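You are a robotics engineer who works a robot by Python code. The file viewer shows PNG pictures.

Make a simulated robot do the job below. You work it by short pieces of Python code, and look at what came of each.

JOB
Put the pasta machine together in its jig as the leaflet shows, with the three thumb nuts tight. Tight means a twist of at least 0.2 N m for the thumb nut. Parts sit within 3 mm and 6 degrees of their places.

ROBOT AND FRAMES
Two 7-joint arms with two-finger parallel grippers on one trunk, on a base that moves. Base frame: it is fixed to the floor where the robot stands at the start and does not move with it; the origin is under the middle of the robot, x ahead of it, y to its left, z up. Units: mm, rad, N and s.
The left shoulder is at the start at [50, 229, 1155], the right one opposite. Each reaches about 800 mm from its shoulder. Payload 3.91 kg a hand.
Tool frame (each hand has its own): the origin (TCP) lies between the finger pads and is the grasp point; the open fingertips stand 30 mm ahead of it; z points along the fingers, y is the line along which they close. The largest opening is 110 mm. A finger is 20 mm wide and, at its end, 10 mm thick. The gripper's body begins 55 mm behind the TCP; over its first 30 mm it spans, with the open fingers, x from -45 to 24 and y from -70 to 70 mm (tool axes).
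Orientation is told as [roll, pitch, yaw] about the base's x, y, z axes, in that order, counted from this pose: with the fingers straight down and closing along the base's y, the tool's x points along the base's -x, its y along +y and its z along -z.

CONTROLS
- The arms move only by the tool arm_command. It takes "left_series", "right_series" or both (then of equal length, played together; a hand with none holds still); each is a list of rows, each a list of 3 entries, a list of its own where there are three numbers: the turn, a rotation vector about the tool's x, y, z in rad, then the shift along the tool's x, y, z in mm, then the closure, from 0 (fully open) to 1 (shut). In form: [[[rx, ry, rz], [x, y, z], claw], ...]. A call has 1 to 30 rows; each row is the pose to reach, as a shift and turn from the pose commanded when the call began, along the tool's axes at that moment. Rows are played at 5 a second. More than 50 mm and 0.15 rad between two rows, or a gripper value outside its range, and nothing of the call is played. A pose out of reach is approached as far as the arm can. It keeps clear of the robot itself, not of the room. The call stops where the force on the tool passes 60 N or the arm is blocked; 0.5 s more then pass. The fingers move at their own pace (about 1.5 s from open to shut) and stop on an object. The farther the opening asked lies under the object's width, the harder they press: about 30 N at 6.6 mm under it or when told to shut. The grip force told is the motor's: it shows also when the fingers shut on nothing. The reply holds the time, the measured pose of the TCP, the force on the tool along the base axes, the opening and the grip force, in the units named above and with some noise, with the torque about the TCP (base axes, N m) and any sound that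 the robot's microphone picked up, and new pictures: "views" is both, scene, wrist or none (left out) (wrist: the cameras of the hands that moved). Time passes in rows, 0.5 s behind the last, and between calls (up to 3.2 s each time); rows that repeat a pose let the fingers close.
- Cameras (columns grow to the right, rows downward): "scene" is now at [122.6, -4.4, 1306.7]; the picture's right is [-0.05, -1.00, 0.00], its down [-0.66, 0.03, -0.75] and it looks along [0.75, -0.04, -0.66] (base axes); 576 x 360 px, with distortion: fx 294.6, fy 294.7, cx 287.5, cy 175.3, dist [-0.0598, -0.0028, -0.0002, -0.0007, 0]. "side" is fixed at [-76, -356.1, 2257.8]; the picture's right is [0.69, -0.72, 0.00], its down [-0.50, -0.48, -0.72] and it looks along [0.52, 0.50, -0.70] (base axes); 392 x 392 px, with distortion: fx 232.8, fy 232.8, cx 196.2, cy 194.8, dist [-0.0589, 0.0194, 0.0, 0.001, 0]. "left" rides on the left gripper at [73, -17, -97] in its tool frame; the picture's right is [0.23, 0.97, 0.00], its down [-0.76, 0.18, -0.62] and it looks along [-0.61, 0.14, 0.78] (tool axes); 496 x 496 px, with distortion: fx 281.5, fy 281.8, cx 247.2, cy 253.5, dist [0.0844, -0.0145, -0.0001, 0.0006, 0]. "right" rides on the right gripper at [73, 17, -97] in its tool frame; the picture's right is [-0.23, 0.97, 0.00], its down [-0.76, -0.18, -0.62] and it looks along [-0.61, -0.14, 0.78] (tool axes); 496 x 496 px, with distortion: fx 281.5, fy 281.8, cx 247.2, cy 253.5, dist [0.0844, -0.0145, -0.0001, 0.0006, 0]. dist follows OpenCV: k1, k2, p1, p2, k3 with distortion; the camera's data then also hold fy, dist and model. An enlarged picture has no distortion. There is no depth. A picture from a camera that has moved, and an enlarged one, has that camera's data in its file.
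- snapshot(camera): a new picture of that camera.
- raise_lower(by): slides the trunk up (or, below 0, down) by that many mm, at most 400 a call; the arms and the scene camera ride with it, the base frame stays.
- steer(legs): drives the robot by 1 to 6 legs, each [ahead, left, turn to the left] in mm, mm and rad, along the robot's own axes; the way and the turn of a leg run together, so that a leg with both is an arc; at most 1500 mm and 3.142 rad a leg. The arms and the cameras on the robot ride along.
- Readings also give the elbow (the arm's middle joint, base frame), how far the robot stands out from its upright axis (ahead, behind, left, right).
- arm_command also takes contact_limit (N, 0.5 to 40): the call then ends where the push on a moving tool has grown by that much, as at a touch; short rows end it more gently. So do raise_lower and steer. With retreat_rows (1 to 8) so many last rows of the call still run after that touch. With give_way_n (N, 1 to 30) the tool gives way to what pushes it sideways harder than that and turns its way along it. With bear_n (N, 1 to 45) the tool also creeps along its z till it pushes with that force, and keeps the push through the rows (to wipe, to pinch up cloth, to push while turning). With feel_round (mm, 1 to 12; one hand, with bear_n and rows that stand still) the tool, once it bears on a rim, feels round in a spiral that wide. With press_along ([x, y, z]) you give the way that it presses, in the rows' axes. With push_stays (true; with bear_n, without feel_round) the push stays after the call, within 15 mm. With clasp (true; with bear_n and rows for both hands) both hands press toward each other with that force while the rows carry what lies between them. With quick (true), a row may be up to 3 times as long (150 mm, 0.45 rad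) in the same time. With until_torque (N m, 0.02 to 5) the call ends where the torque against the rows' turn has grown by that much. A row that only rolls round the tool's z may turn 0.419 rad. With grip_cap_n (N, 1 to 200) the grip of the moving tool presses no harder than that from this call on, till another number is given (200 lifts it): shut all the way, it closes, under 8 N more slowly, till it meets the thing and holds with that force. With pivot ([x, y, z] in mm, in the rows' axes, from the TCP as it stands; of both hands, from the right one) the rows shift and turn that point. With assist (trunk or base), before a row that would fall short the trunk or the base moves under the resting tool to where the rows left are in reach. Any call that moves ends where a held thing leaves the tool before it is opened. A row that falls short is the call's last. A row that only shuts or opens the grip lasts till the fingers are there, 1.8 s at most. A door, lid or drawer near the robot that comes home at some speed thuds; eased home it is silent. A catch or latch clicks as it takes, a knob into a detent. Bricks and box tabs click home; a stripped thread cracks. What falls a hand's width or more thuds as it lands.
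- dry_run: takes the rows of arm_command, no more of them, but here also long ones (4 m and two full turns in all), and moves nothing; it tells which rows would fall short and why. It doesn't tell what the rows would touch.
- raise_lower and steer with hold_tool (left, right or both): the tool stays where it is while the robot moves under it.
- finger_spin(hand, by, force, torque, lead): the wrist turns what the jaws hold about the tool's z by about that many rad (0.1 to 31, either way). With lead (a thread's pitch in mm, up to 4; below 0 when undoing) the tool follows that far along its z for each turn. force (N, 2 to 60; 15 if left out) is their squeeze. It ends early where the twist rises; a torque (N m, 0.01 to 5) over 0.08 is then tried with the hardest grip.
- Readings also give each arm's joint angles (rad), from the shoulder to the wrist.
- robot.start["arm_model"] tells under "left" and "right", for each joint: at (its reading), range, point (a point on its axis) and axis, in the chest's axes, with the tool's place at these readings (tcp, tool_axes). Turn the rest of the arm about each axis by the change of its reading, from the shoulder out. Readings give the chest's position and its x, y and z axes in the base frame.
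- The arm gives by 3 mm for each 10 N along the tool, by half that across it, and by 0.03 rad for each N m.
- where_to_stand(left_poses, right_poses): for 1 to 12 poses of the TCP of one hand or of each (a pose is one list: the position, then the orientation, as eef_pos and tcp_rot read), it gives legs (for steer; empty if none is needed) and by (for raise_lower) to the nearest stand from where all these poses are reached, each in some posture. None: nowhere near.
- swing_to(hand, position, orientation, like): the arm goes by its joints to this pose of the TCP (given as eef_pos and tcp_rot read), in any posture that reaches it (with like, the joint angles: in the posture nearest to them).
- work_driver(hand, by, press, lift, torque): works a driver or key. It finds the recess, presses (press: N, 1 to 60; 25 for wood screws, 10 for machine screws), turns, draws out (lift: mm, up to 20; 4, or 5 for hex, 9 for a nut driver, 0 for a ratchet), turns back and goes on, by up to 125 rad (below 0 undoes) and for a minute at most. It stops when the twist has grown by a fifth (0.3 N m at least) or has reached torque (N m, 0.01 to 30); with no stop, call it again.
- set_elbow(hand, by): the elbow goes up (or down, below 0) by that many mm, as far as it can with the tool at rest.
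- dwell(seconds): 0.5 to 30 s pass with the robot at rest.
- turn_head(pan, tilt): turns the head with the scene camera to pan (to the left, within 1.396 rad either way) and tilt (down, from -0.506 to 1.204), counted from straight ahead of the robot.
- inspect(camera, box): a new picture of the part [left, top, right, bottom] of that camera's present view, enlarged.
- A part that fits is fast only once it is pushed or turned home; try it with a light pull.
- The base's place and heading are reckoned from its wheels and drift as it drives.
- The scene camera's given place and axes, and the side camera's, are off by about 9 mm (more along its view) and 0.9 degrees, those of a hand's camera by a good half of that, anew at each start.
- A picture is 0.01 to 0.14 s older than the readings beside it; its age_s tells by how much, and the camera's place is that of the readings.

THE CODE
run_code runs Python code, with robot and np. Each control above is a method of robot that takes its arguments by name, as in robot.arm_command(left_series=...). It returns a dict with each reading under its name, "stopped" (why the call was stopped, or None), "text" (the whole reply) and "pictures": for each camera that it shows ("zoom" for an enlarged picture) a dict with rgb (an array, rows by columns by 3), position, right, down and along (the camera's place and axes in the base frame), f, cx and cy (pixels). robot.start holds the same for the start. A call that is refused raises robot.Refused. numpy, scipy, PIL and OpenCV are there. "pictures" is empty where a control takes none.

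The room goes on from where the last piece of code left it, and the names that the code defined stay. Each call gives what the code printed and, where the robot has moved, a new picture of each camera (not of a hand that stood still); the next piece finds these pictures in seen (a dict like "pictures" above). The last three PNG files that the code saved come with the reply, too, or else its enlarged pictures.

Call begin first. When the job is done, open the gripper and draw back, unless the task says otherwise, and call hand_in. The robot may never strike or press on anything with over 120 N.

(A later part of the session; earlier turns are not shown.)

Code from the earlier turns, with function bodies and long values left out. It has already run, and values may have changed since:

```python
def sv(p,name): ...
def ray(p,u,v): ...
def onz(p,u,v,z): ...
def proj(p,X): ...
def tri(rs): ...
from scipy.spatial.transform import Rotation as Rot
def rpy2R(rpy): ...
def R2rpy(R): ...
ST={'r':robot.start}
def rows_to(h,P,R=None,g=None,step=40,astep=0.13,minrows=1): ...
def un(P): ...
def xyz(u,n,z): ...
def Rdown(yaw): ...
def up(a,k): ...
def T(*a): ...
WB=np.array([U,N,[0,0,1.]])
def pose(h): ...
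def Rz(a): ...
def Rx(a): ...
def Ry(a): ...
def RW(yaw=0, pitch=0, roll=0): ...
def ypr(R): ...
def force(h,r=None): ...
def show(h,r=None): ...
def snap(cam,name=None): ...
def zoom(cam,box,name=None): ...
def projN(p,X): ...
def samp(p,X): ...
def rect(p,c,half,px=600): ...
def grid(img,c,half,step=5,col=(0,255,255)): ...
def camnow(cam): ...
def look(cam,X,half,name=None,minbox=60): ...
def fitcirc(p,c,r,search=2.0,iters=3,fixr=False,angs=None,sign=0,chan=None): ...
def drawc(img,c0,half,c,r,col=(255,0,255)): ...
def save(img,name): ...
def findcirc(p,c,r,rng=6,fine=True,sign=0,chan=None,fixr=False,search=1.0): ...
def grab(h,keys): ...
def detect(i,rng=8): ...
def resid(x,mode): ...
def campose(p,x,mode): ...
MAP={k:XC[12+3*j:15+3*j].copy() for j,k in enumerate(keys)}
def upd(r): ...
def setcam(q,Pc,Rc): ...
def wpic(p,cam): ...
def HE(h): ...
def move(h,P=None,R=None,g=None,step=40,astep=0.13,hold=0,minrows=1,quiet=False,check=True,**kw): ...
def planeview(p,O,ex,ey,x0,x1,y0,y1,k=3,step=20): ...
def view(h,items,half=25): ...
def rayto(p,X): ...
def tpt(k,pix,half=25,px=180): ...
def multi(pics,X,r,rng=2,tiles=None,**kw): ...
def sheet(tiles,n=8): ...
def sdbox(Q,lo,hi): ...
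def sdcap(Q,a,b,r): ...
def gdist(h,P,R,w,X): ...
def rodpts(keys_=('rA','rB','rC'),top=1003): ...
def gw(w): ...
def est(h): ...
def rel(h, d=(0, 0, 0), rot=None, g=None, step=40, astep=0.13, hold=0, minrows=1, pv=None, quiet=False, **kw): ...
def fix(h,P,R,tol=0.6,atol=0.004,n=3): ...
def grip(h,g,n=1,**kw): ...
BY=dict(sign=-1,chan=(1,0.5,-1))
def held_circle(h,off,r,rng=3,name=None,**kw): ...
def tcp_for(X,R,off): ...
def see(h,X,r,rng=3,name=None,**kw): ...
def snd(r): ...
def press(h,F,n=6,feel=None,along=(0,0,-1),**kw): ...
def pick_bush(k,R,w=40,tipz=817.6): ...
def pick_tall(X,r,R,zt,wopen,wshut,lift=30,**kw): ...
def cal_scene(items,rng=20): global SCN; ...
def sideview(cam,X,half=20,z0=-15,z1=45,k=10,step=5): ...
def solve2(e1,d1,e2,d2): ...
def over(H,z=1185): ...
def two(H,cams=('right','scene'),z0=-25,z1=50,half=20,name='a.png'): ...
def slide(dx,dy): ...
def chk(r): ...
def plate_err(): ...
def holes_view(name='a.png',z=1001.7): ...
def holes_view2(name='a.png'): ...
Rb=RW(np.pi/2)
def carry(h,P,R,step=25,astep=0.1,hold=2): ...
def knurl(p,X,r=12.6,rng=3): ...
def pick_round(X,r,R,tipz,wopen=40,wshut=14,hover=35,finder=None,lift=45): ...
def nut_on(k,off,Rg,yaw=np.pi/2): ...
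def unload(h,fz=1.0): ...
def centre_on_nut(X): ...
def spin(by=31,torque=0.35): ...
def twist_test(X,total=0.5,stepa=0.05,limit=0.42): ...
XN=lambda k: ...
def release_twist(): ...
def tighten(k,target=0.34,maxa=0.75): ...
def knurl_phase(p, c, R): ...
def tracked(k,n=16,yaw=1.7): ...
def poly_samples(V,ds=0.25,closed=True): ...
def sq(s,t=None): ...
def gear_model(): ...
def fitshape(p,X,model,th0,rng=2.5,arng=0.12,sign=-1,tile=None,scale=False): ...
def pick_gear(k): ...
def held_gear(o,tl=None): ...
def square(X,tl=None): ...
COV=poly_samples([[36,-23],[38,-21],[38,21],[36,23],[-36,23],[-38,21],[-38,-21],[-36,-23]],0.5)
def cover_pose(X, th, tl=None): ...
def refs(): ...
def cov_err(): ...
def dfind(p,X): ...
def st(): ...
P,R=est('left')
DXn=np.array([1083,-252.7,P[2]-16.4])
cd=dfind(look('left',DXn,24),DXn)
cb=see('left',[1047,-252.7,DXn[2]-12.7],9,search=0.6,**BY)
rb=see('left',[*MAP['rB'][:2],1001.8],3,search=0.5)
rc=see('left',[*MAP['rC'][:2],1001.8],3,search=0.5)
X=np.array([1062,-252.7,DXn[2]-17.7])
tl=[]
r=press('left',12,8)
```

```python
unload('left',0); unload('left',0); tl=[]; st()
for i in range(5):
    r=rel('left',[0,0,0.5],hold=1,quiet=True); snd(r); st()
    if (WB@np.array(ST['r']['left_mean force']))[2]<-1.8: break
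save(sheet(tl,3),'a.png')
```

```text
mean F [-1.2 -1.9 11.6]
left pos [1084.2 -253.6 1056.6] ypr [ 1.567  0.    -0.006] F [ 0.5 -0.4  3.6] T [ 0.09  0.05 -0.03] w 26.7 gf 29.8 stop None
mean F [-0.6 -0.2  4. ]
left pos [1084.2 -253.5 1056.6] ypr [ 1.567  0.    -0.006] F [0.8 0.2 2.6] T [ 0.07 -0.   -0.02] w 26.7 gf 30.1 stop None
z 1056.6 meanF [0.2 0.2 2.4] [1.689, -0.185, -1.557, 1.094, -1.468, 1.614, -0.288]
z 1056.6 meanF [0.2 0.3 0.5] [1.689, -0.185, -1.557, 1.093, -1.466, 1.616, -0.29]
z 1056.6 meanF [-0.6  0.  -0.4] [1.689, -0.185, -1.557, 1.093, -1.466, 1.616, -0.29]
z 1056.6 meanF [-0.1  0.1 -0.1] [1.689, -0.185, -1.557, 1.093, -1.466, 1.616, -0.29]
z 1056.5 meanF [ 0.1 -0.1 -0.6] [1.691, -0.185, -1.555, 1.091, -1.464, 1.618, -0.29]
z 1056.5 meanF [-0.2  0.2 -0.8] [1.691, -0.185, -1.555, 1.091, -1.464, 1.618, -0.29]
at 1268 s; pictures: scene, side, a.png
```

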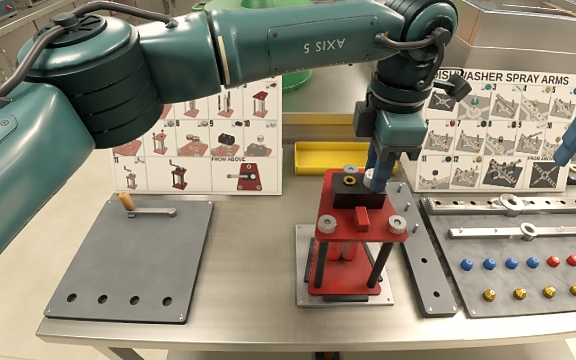

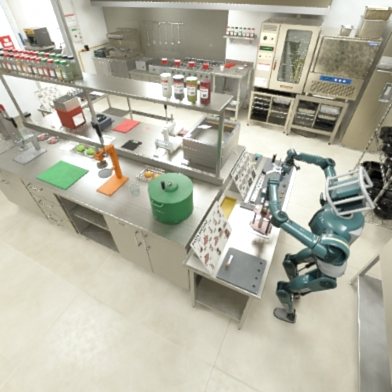

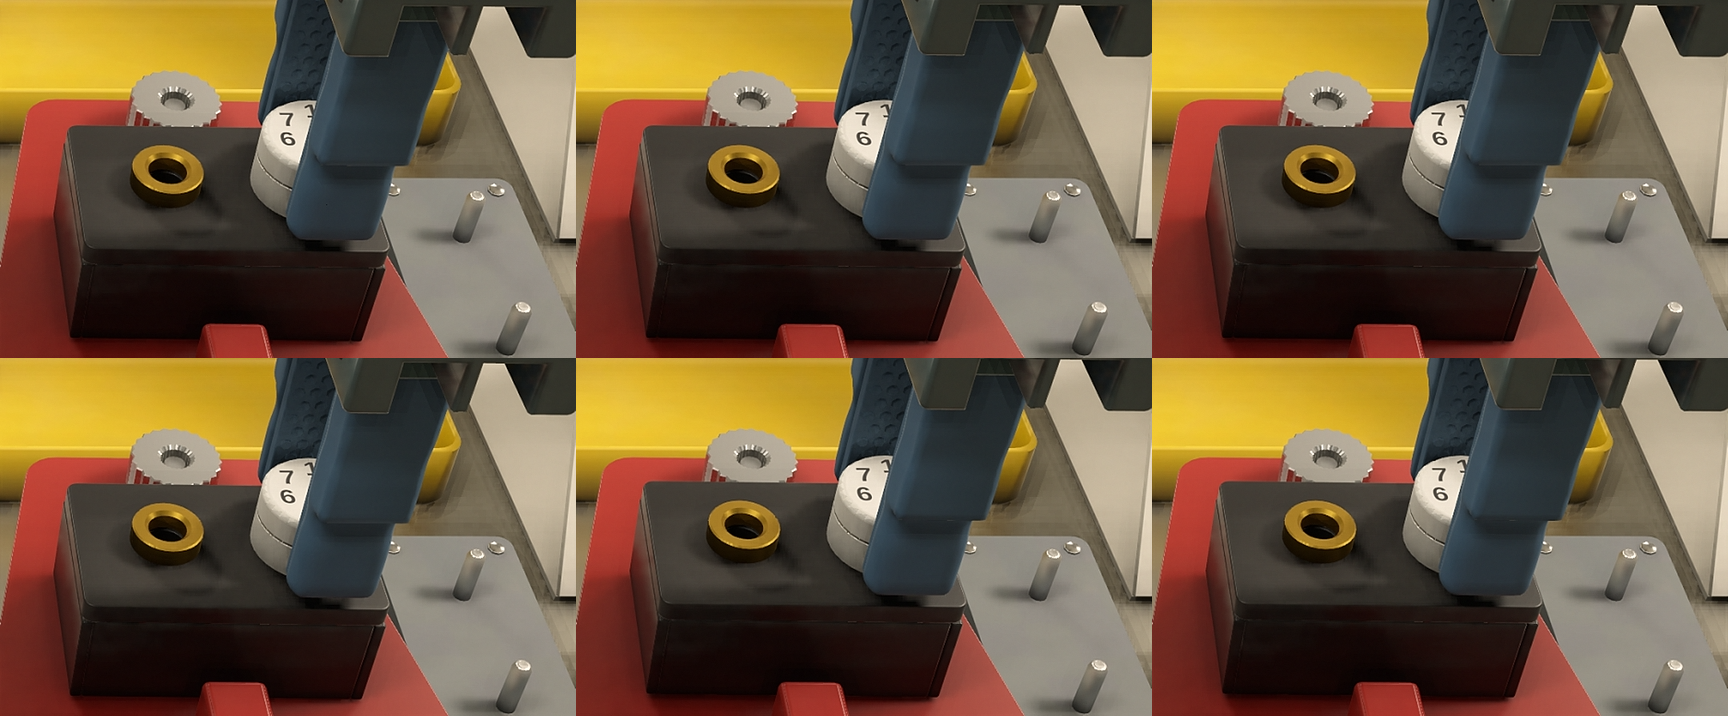

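```python
def cov_meas():
    P,R=est('left'); DXn=np.array([1083,-252.7,P[2]-16.4]); cd=dfind(look('left',DXn,24),DXn)
    cb=see('left',[1047,-252.7,DXn[2]-12.7],9,search=0.6,**BY)
    rb=see('left',[*MAP['rB'][:2],1001.8],3,search=0.5); rc=see('left',[*MAP['rC'][:2],1001.8],3,search=0.5)
    cen=cb+(cd-cb)*15/36; ref=(rb+[-49.4,59.9,0]+rc+[1.05,-54.6,0])/2
    print('cover-ref',(cen-ref).round(2),'yaw',np.arctan2(*(cd-cb)[1::-1]).round(4),'len',np.linalg.norm((cd-cb)[:2]).round(2),ypr(R)); return ref-cen
d=cov_meas()
r=rel('left',[0,0,16],step=1,contact_limit=3,hold=1); snd(r); tl=[]; st()
d=cov_meas()
save(tl[0],'a.png')
```

```text
see [1046.86 -252.74 1028.03] 9.04 0.82 d [-0.14 -0.04  0.  ]
see [1111.66 -312.02 1001.8 ] 3.0 1.0 d [-0.34 -0.32  0.  ]
see [1061.55 -197.91 1001.8 ] 3.0 1.0 d [0.75 1.19 0.  ]
cover-ref [-0.34 -0.41 31.52] yaw 0.0011 len 36.54 [ 1.568 -0.    -0.002]
left pos [1084.  -251.3 1073.6] ypr [ 1.567 -0.001 -0.002] F [-1.4 -0.  -1.5] T [-0.03 -0.02  0.  ] w 26.7 gf 30.5 stop None
z 1073.7 meanF [-0.1  0.2 -0.9] [1.717, -0.188, -1.536, 1.077, -1.449, 1.644, -0.298]
see [1046.55 -251.09 1044.68] 9.04 0.82 d [-0.45  1.61  0.  ]
see [1111.61 -310.92 1001.8 ] 3.01 1.0 d [-0.39  0.78  0.  ]
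see [1061.6  -196.69 1001.8 ] 3.0 1.0 d [0.8  2.41 0.  ]
cover-ref [-0.65  0.1  48.18] yaw 0.0025 len 36.55 [ 1.567 -0.001 -0.002]
at 1272 s; pictures: scene, left, side, a.png
```

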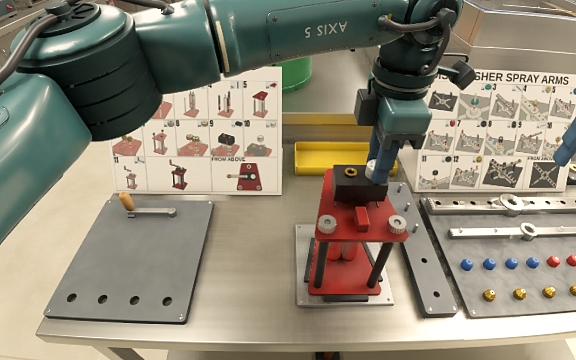

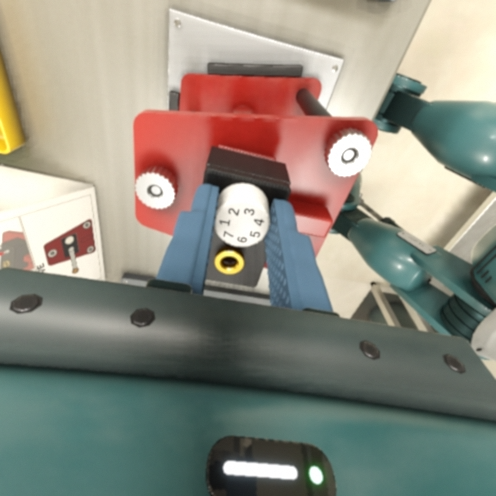

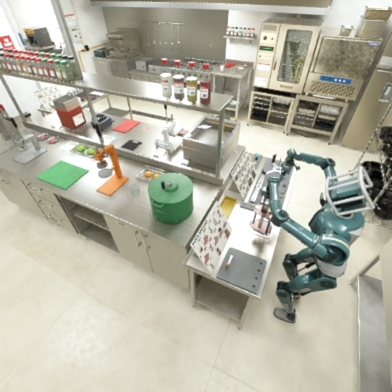

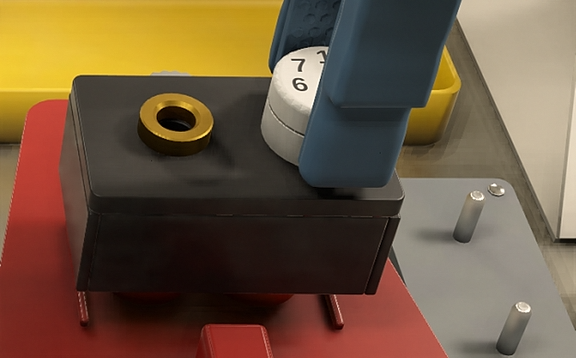

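```python
chk(rel('left',[0.3,-0.4,-12],step=1.5,contact_limit=4,hold=1)); d=cov_meas()
e=d[:2]+[-0.3,-0.3]
if np.linalg.norm(e)>0.4: rel('left',[e[0],e[1],0],hold=2); d=cov_meas()
tl=[]
for i in range(12):
    r=rel('left',[0,0,-0.9],hold=1,quiet=True); snd(r); st()
    if (WB@np.array(ST['r']['left_mean force']))[2]>9: break
d=cov_meas(); save(tl[-1],'a.png')
```

```text
left pos [1084.1 -253.  1061.2] ypr [ 1.567 -0.001 -0.002] F [ 0.   0.  -1.2] T [-0.01 -0.02  0.  ] w 26.7 gf 29.7 stop None
see [1046.74 -253.18 1032.79] 9.04 0.82 d [-0.26 -0.48  0.  ]
see [1111.47 -312.19 1001.8 ] 3.0 1.0 d [-0.53 -0.49  0.  ]
see [1061.43 -198.05 1001.8 ] 2.99 1.0 d [0.63 1.05 0.  ]
cover-ref [-0.3  -0.68 36.28] yaw 0.0021 len 36.56 [ 1.568 -0.    -0.002]
z 1060.3 meanF [ 0.1  0.6 -0.7] [1.696, -0.185, -1.552, 1.089, -1.461, 1.623, -0.291]
z 1059.5 meanF [ 0.1 -0.3 -0.3] [1.695, -0.185, -1.553, 1.091, -1.463, 1.621, -0.291]
z 1059.6 meanF [-0.4 -0.  -0.8] [1.695, -0.185, -1.553, 1.091, -1.463, 1.621, -0.291]
z 1059.4 meanF [ 0.3 -0.2  1.8] [1.695, -0.185, -1.553, 1.091, -1.463, 1.62, -0.29]
z 1059.3 meanF [0.3 0.1 4.9] [1.695, -0.185, -1.555, 1.093, -1.464, 1.62, -0.288]
z 1059.3 meanF [ 0.2 -0.3  4.5] [1.695, -0.185, -1.555, 1.093, -1.464, 1.62, -0.288]
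z 1057.0 meanF [1.  0.3 1.8] [1.689, -0.183, -1.557, 1.094, -1.466, 1.614, -0.29]
z 1057.0 meanF [-0.3  0.2  4.9] [1.689, -0.183, -1.557, 1.094, -1.466, 1.614, -0.29]
z 1056.9 meanF [-0.   0.2  6.5] [1.689, -0.183, -1.557, 1.094, -1.466, 1.613, -0.29]
z 1056.8 meanF [-0.7  0.1  8.3] [1.689, -0.183, -1.557, 1.094, -1.468, 1.613, -0.29]
z 1055.0 meanF [-1.4 -0.  10.1] [1.688, -0.182, -1.557, 1.096, -1.468, 1.613, -0.288]
see [1045.23 -252.37 1026.56] 9.05 0.8 d [-1.77  0.33  0.  ]
see [1111.02 -311.19 1001.8 ] 2.99 1.0 d [-0.98  0.51  0.  ]
see [1061.1  -197.44 1001.8 ] 2.99 1.0 d [0.3  1.66 0.  ]
cover-ref [-1.37 -0.68 30.05] yaw 0.002 len 36.67 [ 1.568 -0.004 -0.005]
at 1287 s; pictures: scene, left, side, a.png
```

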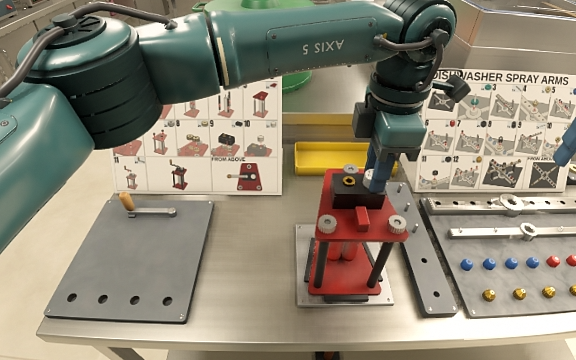

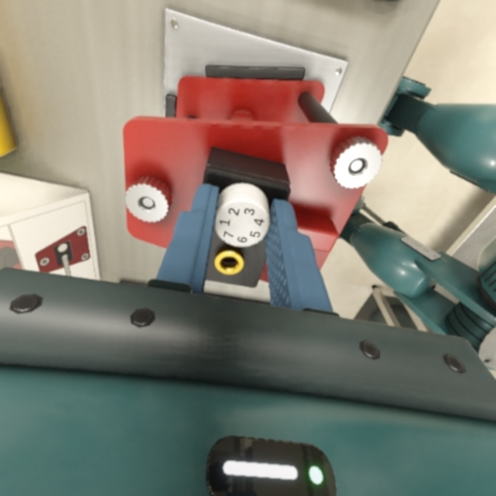

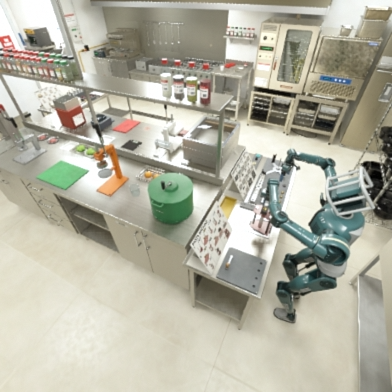

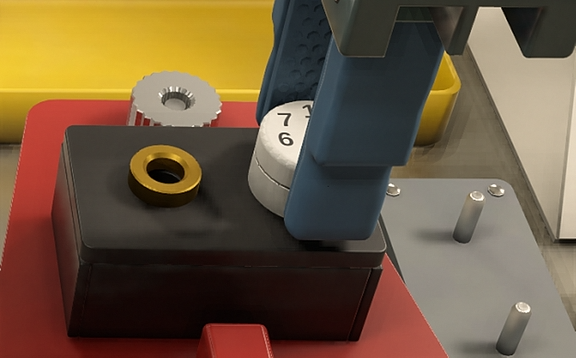

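```python
r=rel('left',[0,0,3.5],hold=1); snd(r); d=cov_meas()
r=rel('left',[d[0],d[1],0],hold=2); snd(r); d=cov_meas()
if np.linalg.norm(d[:2])>0.45:
    r=rel('left',[d[0],d[1],0],hold=2); snd(r); d=cov_meas()
r=press('left',18,12); tl=[]; st(); d=cov_meas(); save(tl[-1],'a.png')
```

```text
left pos [1083.2 -251.8 1055.1] ypr [ 1.57   0.001 -0.002] F [-1.2  0.   2.5] T [0.06 0.02 0.  ] w 27.0 gf 30.1 stop None
see [1045.52 -252.08 1026.55] 9.1 0.8 d [-1.48  0.62  0.  ]
see [1111.37 -310.76 1001.8 ] 2.99 1.0 d [-0.63  0.94  0.  ]
see [1061.27 -197.17 1001.8 ] 2.99 1.0 d [0.47 1.93 0.  ]
cover-ref [-1.26 -0.69 30.04] yaw 0.0049 len 36.88 [ 1.57   0.001 -0.003]
left pos [1083.5 -252.9 1055.5] ypr [ 1.57   0.001 -0.004] F [-1.5  0.3  1.9] T [0.06 0.05 0.  ] w 27.0 gf 30.0 stop None
see [1045.81 -252.7  1026.79] 9.11 0.8 d [-1.19  0.    0.  ]
see [1111.2  -311.44 1001.8 ] 2.99 1.0 d [-0.8   0.26  0.  ]
see [1061.03 -197.67 1001.8 ] 2.99 1.0 d [0.23 1.43 0.  ]
cover-ref [-0.76 -0.71 30.28] yaw 0.0053 len 36.89 [ 1.57   0.001 -0.004]
left pos [1084.8 -251.7 1056. ] ypr [ 1.57   0.003 -0.002] F [-3.5 -0.5  2.1] T [-0.02  0.1   0.01] w 27.0 gf 30.2 stop None
see [1047.01 -251.97 1027.18] 9.13 0.78 d [0.01 0.73 0.  ]
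see [1111.8  -311.32 1001.8 ] 3.0 1.0 d [-0.2   0.38  0.  ]
see [1061.57 -197.31 1001.8 ] 3.0 1.0 d [0.77 1.79 0.  ]
cover-ref [-0.09 -0.23 30.67] yaw 0.0046 len 36.99 [ 1.57   0.004 -0.002]
left pos [1084.5 -251.6 1055.9] ypr [ 1.57   0.001 -0.004] F [-5.7 -2.6 19.1] T [-0.09  0.16 -0.03] w 27.0 gf 30.5 stop None
z 1055.9 meanF [-5.5 -2.3 18.5] [1.688, -0.194, -1.559, 1.075, -1.468, 1.618, -0.297]
see [1046.6  -251.69 1027.02] 9.09 0.8 d [-0.4   1.01  0.  ]
see [1111.37 -311.33 1001.8 ] 3.0 1.0 d [-0.63  0.37  0.  ]
see [1061.2  -197.26 1001.8 ] 3.0 1.0 d [0.4  1.84 0.  ]
cover-ref [-0.17 -0.   30.52] yaw 0.0023 len 36.8 [ 1.57   0.001 -0.004]
at 1292 s; pictures: scene, side, a.png
```

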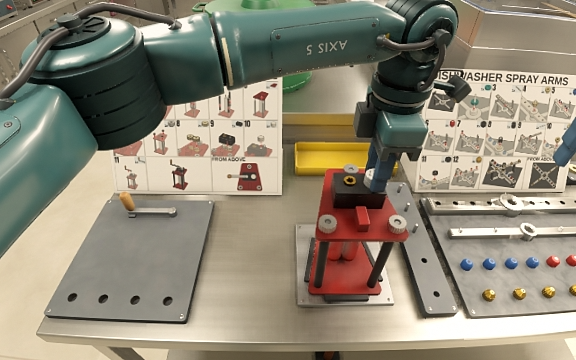

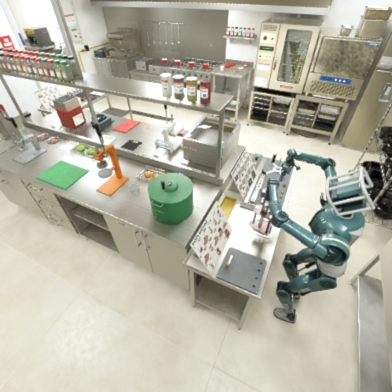

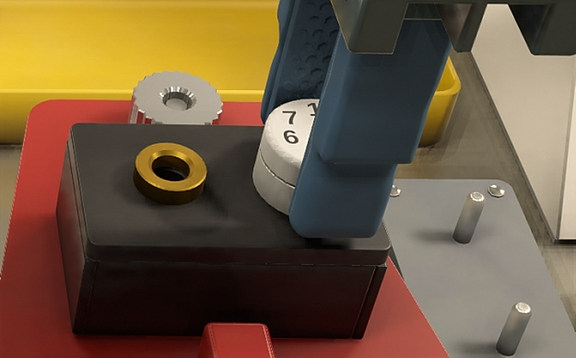

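```python
unload('left',0); unload('left',0)
grip('left',gw(40),2)
rel('left',[0,0,60],step=8,contact_limit=5)
move('left',[1062,-252.7,1110],RW(0),g=gw(94),hold=2)
def cov0(z=1022.3,tl=None):
    X=np.array([1062,-252.7,z]); c,t,s=fitshape(look('left',X,50),X,COV,0,rng=2.0,arng=0.03,sign=0,tile=tl)
    cb=see('left',[1047,-252.7,z+5],9,search=0.6,**BY)
    ra=see('left',[*MAP['rA'][:2],1001.8],3,search=0.5)
    print('outline',c.round(2),round(t,4),'rel A (snapped: 50.6,59.85)',(c-ra).round(2),'bush rel A',(cb-ra).round(2)); return c,t
move('left',[1062,-252.7,1075],RW(0),hold=2)
tl=[]; c,t=cov0(tl=tl); P,R=est('left')
chk(rel('left',[c[0]-P[0],c[1]-P[1],0],Rot.from_matrix(RW(t)@R.T).as_rotvec(),hold=1,quiet=True))
chk(rel('left',[0,0,1034-P[2]],step=5,contact_limit=4,hold=1))
c,t=cov0(tl=tl); P,R=est('left'); print(c-P,ypr(R)); save(sheet(tl,2),'a.png')
```

```text
mean F [-5.2 -2.1 18.8]
left pos [1084.4 -251.6 1055.9] ypr [ 1.57   0.001 -0.004] F [-2.3 -0.1  6.3] T [ 0.01  0.04 -0.01] w 27.0 gf 29.7 stop None
mean F [-2.3 -0.3  6.2]
left pos [1084.3 -251.5 1055.9] ypr [ 1.569 -0.002 -0.002] F [-0.4  0.   3.9] T [ 0.02  0.   -0.02] w 27.0 gf 29.7 stop None
left pos [1084.6 -252.4 1054.7] ypr [1.569 0.    0.   ] F [-0.4 -0.4 -0.2] T [-0.   -0.01  0.01] w 39.7 gf 0.0 stop None
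left pos [1085.7 -251.1 1114.8] ypr [1.569 0.    0.   ] F [ 0.2 -0.4  0. ] T [-0.    0.02  0.01] w 39.7 gf 0.0 stop None
left pos [1062.8 -253.1 1109.9] ypr [ 0.003 -0.001  0.002] F [-0.1 -0.6  0. ] T [-0.01  0.04  0.  ] w 93.5 gf 0.0 stop None
left pos [1059.5 -252.2 1074.8] ypr [ 0.005 -0.001  0.002] F [-0.6 -1.3  0.2] T [-0.02 -0.02  0.01] w 93.5 gf 0.1 stop None
see [1046.57 -252.34 1027.3 ] 9.03 1.0 d [-0.43  0.36  0.  ]
see [1010.77 -312.49 1001.8 ] 2.99 1.0 d [-1.53  0.51  0.  ]
outline [1061.83 -252.58 1022.3 ] -0.0012 rel A (snapped: 50.6,59.85) [51.06 59.91 20.5 ] bush rel A [35.8  60.15 25.5 ]
left pos [1063.  -251.5 1034.2] ypr [-0.005  0.001  0.001] F [-0.4  0.  -0.6] T [ 0.01 -0.03  0.01] w 93.5 gf 0.1 stop None
see [1047.27 -251.89 1027.3 ] 9.04 0.92 d [0.27 0.81 0.  ]
see [1011.49 -312.15 1001.8 ] 2.99 1.0 d [-0.81  0.85  0.  ]
outline [1062.68 -252.29 1022.3 ] 0.0001 rel A (snapped: 50.6,59.85) [51.19 59.86 20.5 ] bush rel A [35.78 60.26 25.5 ]
[ -0.195  -0.15  -12.01 ] [-0.005  0.     0.001]
at 1305 s; pictures: scene, left, side, a.png
```

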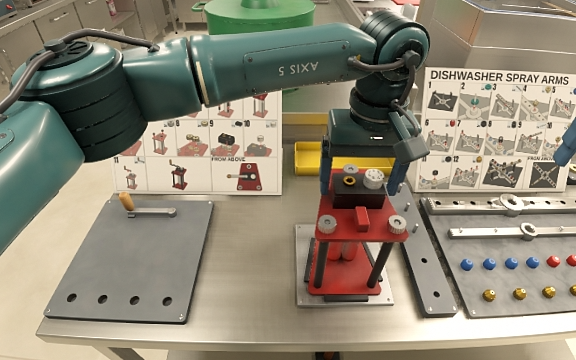

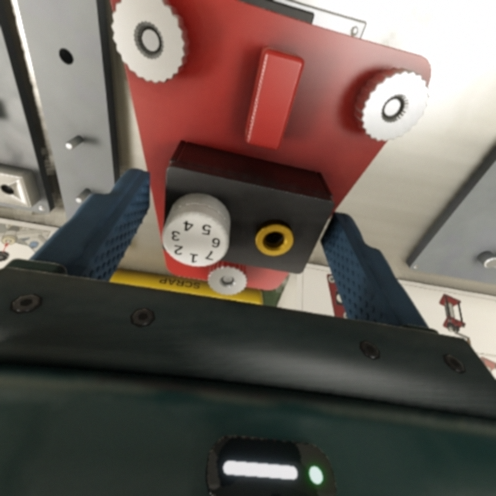

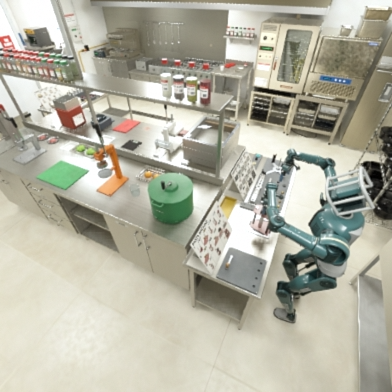

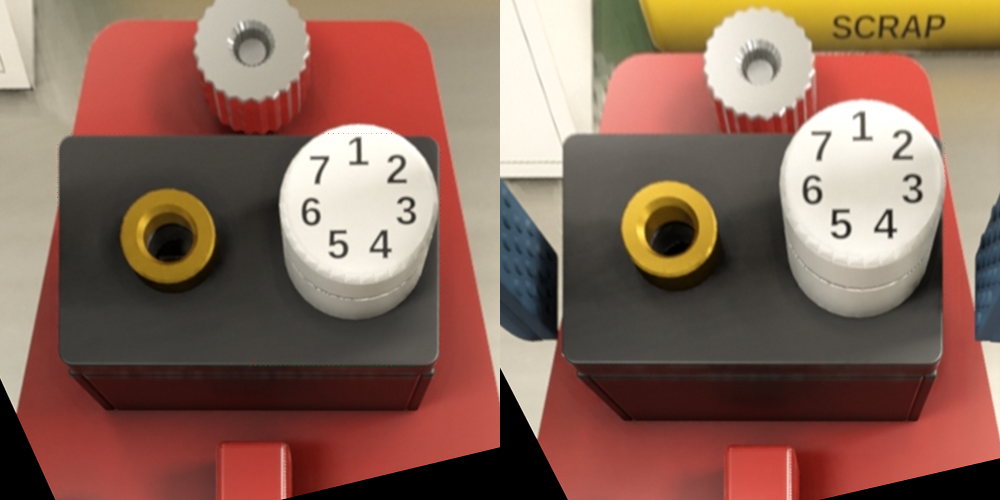

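```python
print(est('left'))
r=robot.dwell(seconds=0.5)
print(r['text'][:1500])
from PIL import Image
p=robot.snapshot(camera='left')['pictures']
for k,v in p.items(): Image.fromarray(v['rgb']).save('now_%s.png'%k)
p=robot.snapshot(camera='scene')['pictures']
for k,v in p.items(): Image.fromarray(v['rgb']).save('now_%s.png'%k)
```

```text
(array([1062.872, -252.14 , 1034.31 ]), array([[-0.005, -1.   , -0.001],
       [-1.   ,  0.005,  0.   ],
       [-0.   ,  0.001, -1.   ]]))
clock: 1305.7
left_eef_pos: [1090.8, 57.7, 1034.2]
left_tcp_rot: [0.001, -0.001, 1.851]
left_contact_force: [0.2, -0.1, 0.0]
left_mean force: [0.17, -0.02, -0.06]
left_torque: [-0.03, -0.01, 0.01]
left_grip_width: 93.5
left_gripper_force: 0.0
left_joint angles: [1.62, -0.108, -1.536, 1.192, -1.536, 1.618, -1.841]
left_elbow: [844.8, -118.0, 1211.9]
right_eef_pos: [1397.3, 86.7, 1130.5]
right_tcp_rot: [-0.003, -0.003, 1.558]
right_contact_force: [-0.3, -0.4, -0.5]
right_mean force: [-0.03, -0.03, 0.0]
right_torque: [-0.01, 0.02, 0.07]
right_grip_width: 110.1
right_gripper_force: 0.1
right_joint angles: [2.089, 1.33, -1.768, 1.792, -1.384, 1.841, -2.368]
right_elbow: [1581.5, -136.2, 1235.3]
trunk travel left (down, up): [-414.0, 89.0]
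robot x, y, heading: [1112.2, -407.5, 1.856]
stands out: [500.0, 295.0, 295.0, 586.0]
chest position: [1113.6, -408.6, 1194.2]
chest axes: [[-0.2784, 0.9605, 0.0], [-0.9605, -0.2784, 0.0], [0.0, 0.0, 1.0]]
head pan, tilt: [-0.002, 0.749]
at 1306 s; pictures: scene, side, now_left.png, now_scene.png
```

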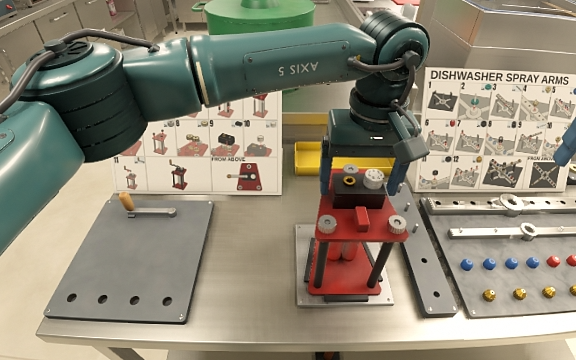

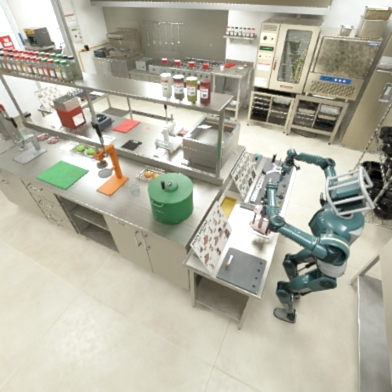

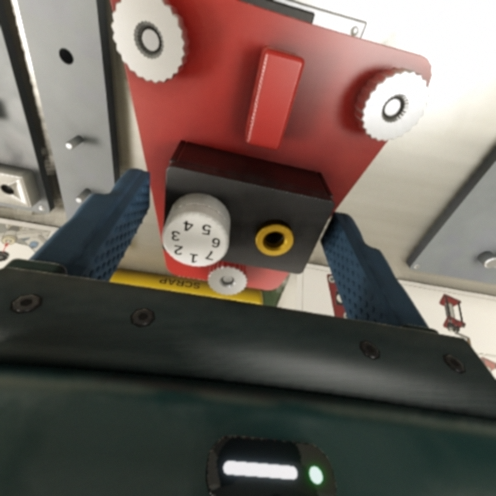

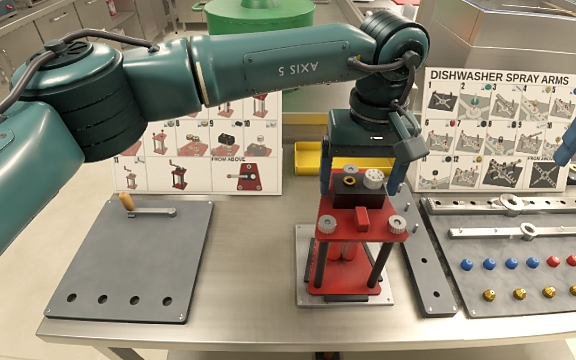

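```python
r=grip('left',gw(64),3)
snd(r)
print(r['left_grip_width'],r['left_gripper_force'],r.get('left_mean force'),r['left_contact_force'])
tl=[]
st()
print(est('left'))
try:
    print(cov0(tl=tl))
except Exception as e: print(e)
```

```text
left pos [1062.  -251.4 1034.9] ypr [-0.005 -0.    -0.003] F [-2.1  0.8  0.6] T [-0.02  0.03  0.  ] w 75.3 gf 30.1 stop None
75.3 30.1 [-1.33, 0.02, 0.25] [-2.2, 0.2, 0.6]
z 1035.0 meanF [-2.6  0.7  0.5] [1.62, -0.105, -1.534, 1.196, -1.538, 1.616, -1.84]
(array([1061.954, -251.734, 1034.953]), array([[-0.005, -1.   ,  0.001],
       [-1.   ,  0.005,  0.   ],
       [-0.   , -0.001, -1.   ]]))
see [1047.11 -251.26 1027.3 ] 9.1 0.88 d [0.11 1.44 0.  ]
see [1010.92 -311.98 1001.8 ] 3.0 1.0 d [-1.38  1.02  0.  ]
outline [1062.37 -251.82 1022.3 ] -0.0023 rel A (snapped: 50.6,59.85) [51.46 60.16 20.5 ] bush rel A [36.19 60.72 25.5 ]
(array([1062.374, -251.822, 1022.3  ]), np.float64(-0.002284006158622916))
at 1308 s; pictures: scene, left, side, 2177_zoom.png, 2178_zoom.png, 2179_zoom.png
```

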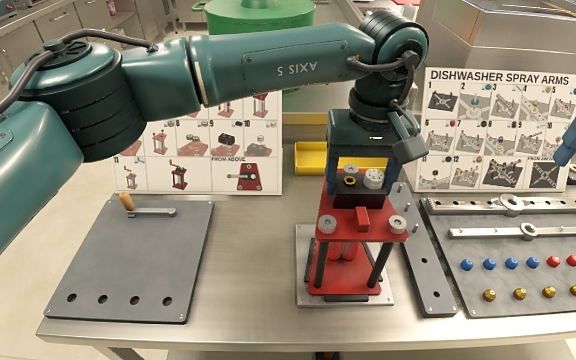

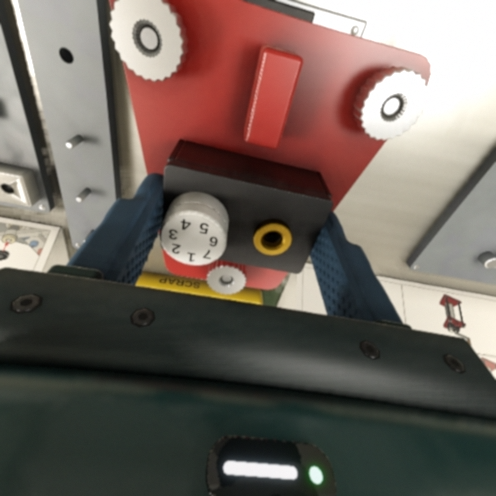

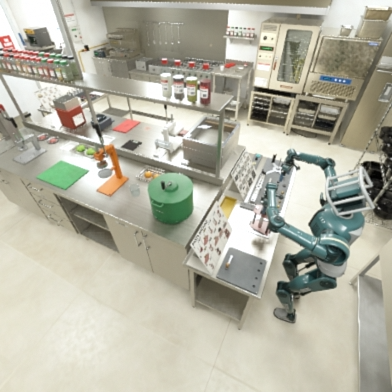

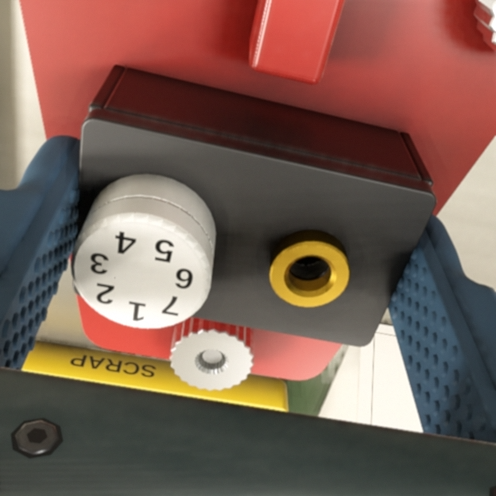

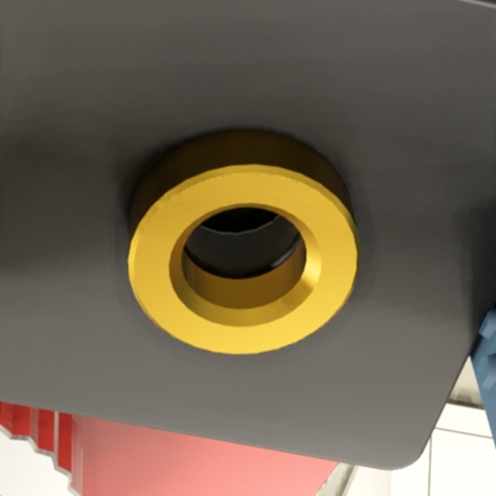

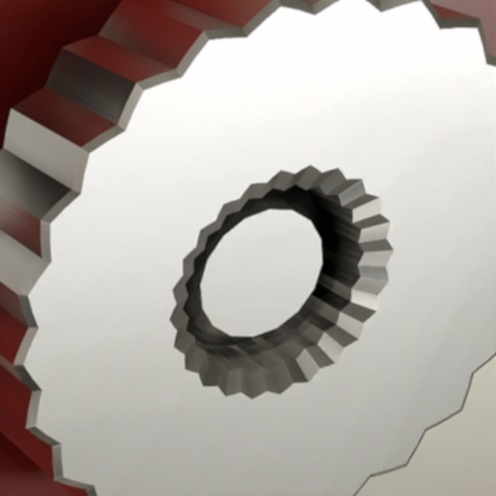

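```python
r=rel('left',(-1.0,-0.3,0),hold=3); snd(r)
tl=[]
st()
print(cov0(tl=tl))
r=press('left',10,8); snd(r)
print(r['text'][:700])
st()
```

```text
left pos [1061.9 -251.5 1035. ] ypr [-0.005 -0.    -0.003] F [-0.4  0.5  0.1] T [0.   0.04 0.  ] w 75.3 gf 29.9 stop None
z 1034.9 meanF [-0.8 -0.1  0.1] [1.62, -0.103, -1.534, 1.197, -1.536, 1.614, -1.841]
see [1047.06 -251.36 1027.3 ] 9.1 0.88 d [0.06 1.34 0.  ]
see [1010.98 -312.   1001.8 ] 3.0 1.0 d [-1.32  1.    0.  ]
outline [1062.37 -251.94 1022.3 ] -0.0029 rel A (snapped: 50.6,59.85) [51.39 60.06 20.5 ] bush rel A [36.07 60.65 25.5 ]
(array([1062.368, -251.939, 1022.3  ]), np.float64(-0.0029368888020694884))
left pos [1062.1 -252.  1034. ] ypr [-0.003 -0.001 -0.008] F [-0.1  0.1 10.4] T [-0.11  0.03 -0.03] w 75.3 gf 29.7 stop None
  > heard: snap
  > heard: snap
clock: 1310.8
left_eef_pos: [1090.1, 57.0, 1034.0]
left_tcp_rot: [-0.008, 0.001, 1.853]
left_contact_force: [-0.1, 0.1, 10.4]
left_mean force: [-1.0, -0.26, 9.21]
left_torque: [-0.11, 0.0, -0.03]
left_grip_width: 75.3
left_gripper_force: 29.7
left_joint angles: [1.618, -0.099, -1.532, 1.201, -1.538, 1.611, -1.841]
left_elbow: [843.5, -118.3, 1206.9]
right_eef_pos: [1398.1, 86.8, 1130.4]
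right_tcp_rot: [-0.003, -0.005, 1.558]
right_contact_force: [0.7, 0.2, 0.4]
right_mean force: [-0.09, -0.11, -0.15]
right_torque: [0.01, 0.0, 0.02]
right_grip_width: 110.1
right_gripper_force: 0.1
right_joint angles: [2.089, 1.33, -1.768, 1.794, -1.384, 1.841, -2.368]
right_elbow: [1581.5, -136.2, 1235.3]
lef
z 1034.0 meanF [-0.9 -0.4  9.4] [1.618, -0.099, -1.532, 1.201, -1.538, 1.611, -1.841]
at 1311 s; pictures: scene, side, 2187_zoom.png, 2188_zoom.png, 2192_zoom.png
```

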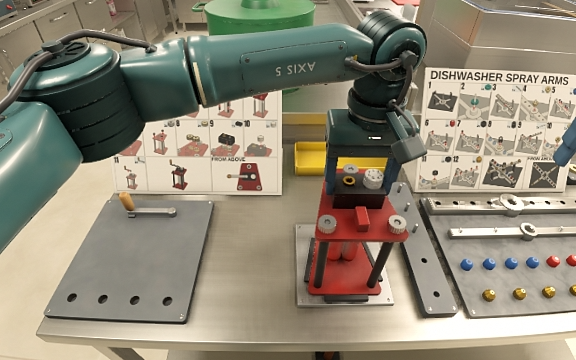

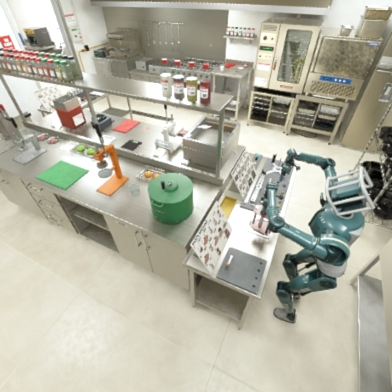

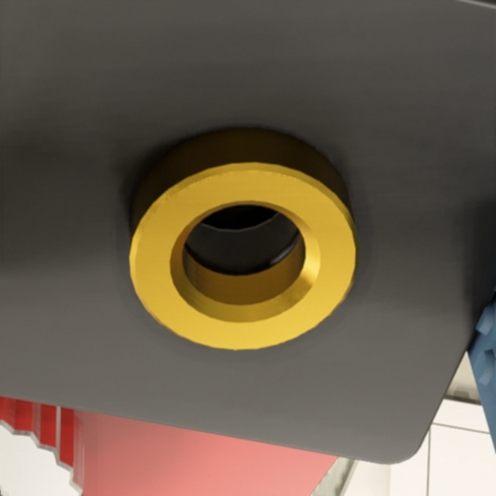

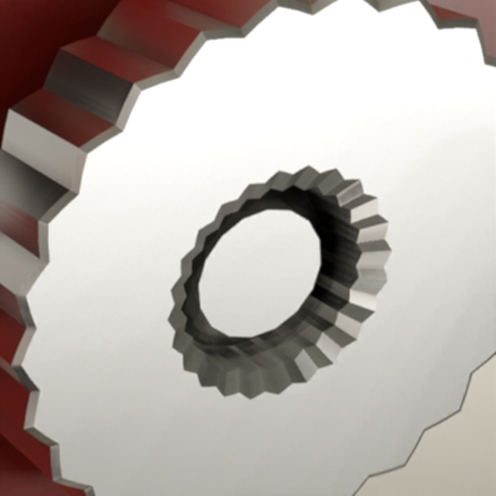

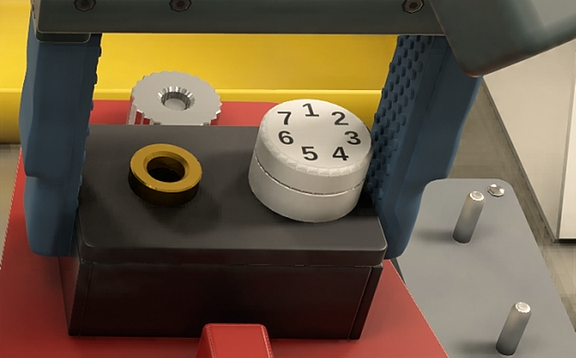

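```python
tl=[]
unload('left',1.5)
st()
unload('left',1.0)
st()
print(cov0(tl=tl))
```

```text
mean F [-0.9  0.1  9.6]
left pos [1062.1 -252.  1034. ] ypr [-0.003 -0.001 -0.008] F [-0.7 -0.7  5.7] T [-0.03 -0.03  0.  ] w 75.3 gf 29.9 stop None
z 1034.0 meanF [-0.4 -0.1  5.7] [1.618, -0.099, -1.532, 1.201, -1.538, 1.613, -1.841]
mean F [-0.7 -0.4  5.7]
left pos [1062.1 -252.  1034. ] ypr [-0.003 -0.001 -0.008] F [ 0.1 -0.7  2.1] T [-0.   -0.08 -0.05] w 75.3 gf 30.1 stop None
z 1034.0 meanF [-0.2 -0.1  2.4] [1.618, -0.098, -1.532, 1.203, -1.538, 1.613, -1.84]
see [1047.17 -252.78 1027.3 ] 9.03 0.89 d [ 0.17 -0.08  0.  ]
see [1011.93 -313.02 1001.8 ] 2.99 1.0 d [-0.37 -0.02  0.  ]
outline [1062.68 -253.21 1022.3 ] 0.0 rel A (snapped: 50.6,59.85) [50.75 59.81 20.5 ] bush rel A [35.24 60.24 25.5 ]
(array([1062.679, -253.207, 1022.3  ]), np.float64(3.395294141239425e-05))
at 1315 s; pictures: scene, side, 2205_zoom.png, 2206_zoom.png, 2207_zoom.png
```

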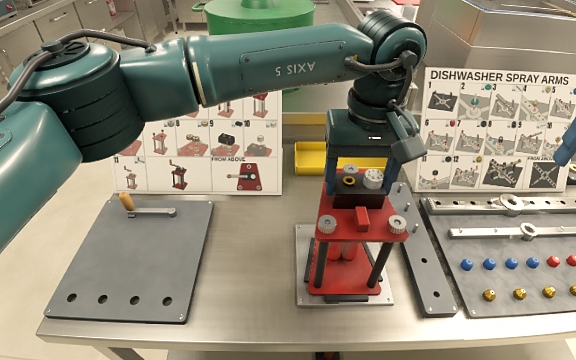

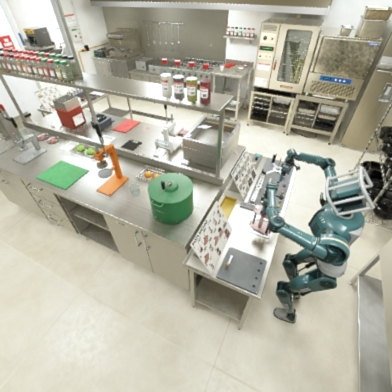

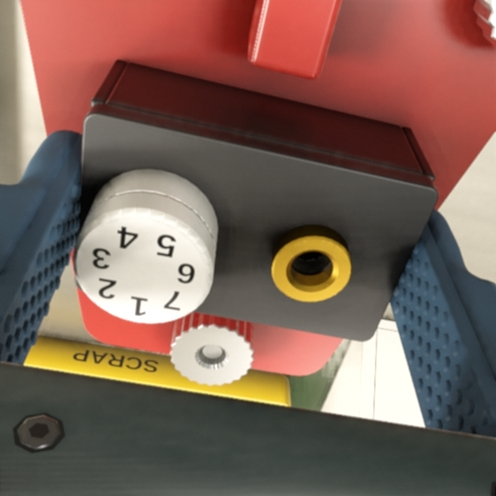

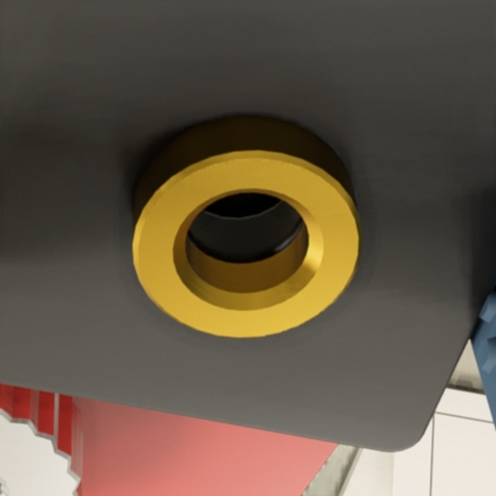

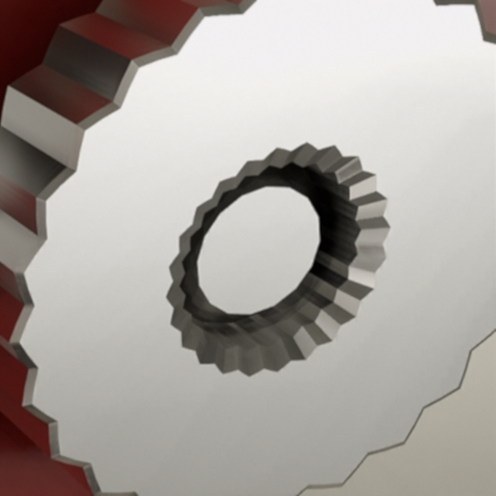

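```python
r=grip('left',gw(92),3); snd(r)
tl=[]
print(cov0(tl=tl))
r=rel('left',(0,0,25),step=8,contact_limit=4); snd(r)
r=rel('left',(0,0,65)); snd(r)
r=move('left',np.array([900,-300,1125.]),RW(0.8)); snd(r)
r=move('left',np.array([740,-300,1100.]),Rb); snd(r)
```

```text
left pos [1062.4 -252.  1033. ] ypr [-0.003 -0.001 -0.008] F [-0.3 -0.3  0.5] T [ 0.03 -0.01 -0.03] w 92.3 gf 0.0 stop None
see [1046.93 -252.09 1027.3 ] 9.08 0.92 d [-0.07  0.61  0.  ]
see [1011.6  -312.59 1001.8 ] 3.0 1.0 d [-0.7   0.41  0.  ]
outline [1062.31 -252.61 1022.3 ] -0.001 rel A (snapped: 50.6,59.85) [50.71 59.98 20.5 ] bush rel A [35.32 60.5  25.5 ]
(array([1062.314, -252.611, 1022.3  ]), np.float64(-0.0010021570200342254))
left pos [1061.4 -252.5 1059.1] ypr [-0.003 -0.001 -0.008] F [-0.8  0.1 -0.5] T [0. 0. 0.] w 92.3 gf 0.0 stop None
left pos [1061.9 -252.3 1122.4] ypr [-0.003 -0.001 -0.008] F [0.3 1.5 0.4] T [ 0.01 -0.    0.  ] w 92.3 gf 0.0 stop None
left pos [ 901.5 -299.6 1126. ] ypr [ 0.797  0.008 -0.001] F [ 1.6 -0.1  0.4] T [ 0.    0.04 -0.01] w 92.3 gf 0.0 stop None
left pos [ 740.4 -301.  1099.2] ypr [ 1.573 -0.002  0.005] F [ 1.3  0.3 -0.1] T [ 0.03  0.03 -0.02] w 92.3 gf 0.0 stop None
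at 1322 s; pictures: scene, left, side, 2211_zoom.png, 2212_zoom.png, 2213_zoom.png
```

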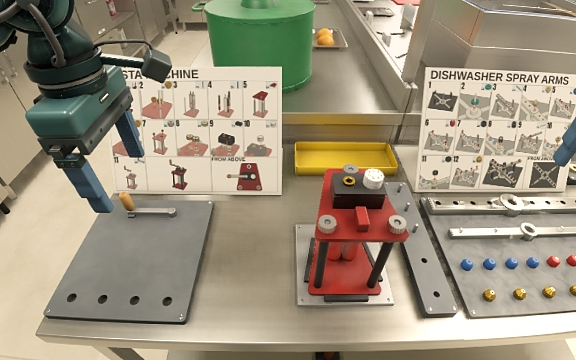

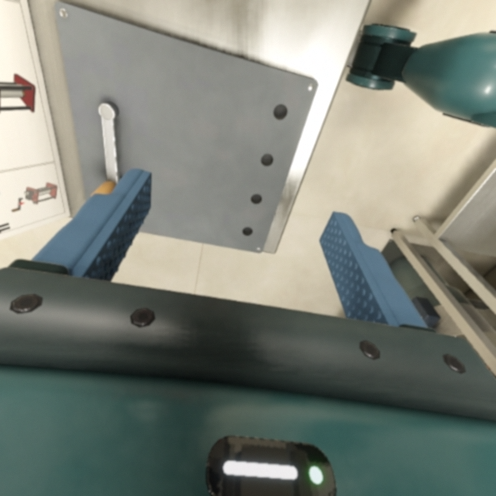

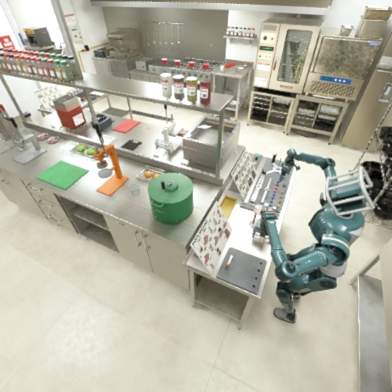

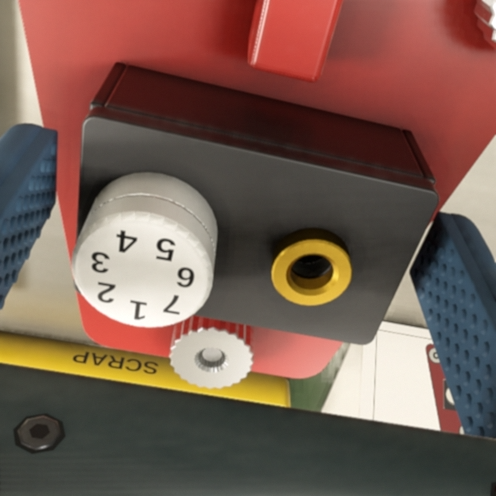

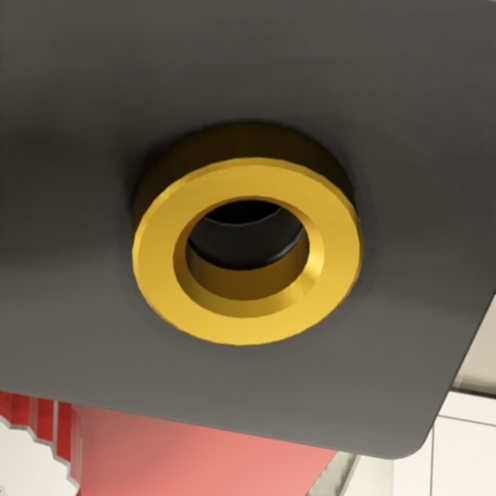

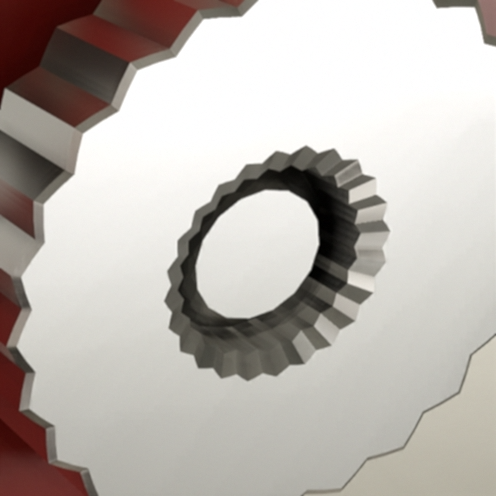

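```python
from PIL import Image
a=robot.inspect(camera='scene',box=[108,152,204,196])['pictures']['zoom']['rgb']; Image.fromarray(a).save('a1.png')
a=robot.inspect(camera='scene',box=[204,152,284,196])['pictures']['zoom']['rgb']; Image.fromarray(a).save('a2.png')
a=robot.inspect(camera='scene',box=[108,184,188,234])['pictures']['zoom']['rgb']; Image.fromarray(a).save('a3.png')
```

```text
at 1322 s; pictures: a1.png, a2.png, a3.png
```

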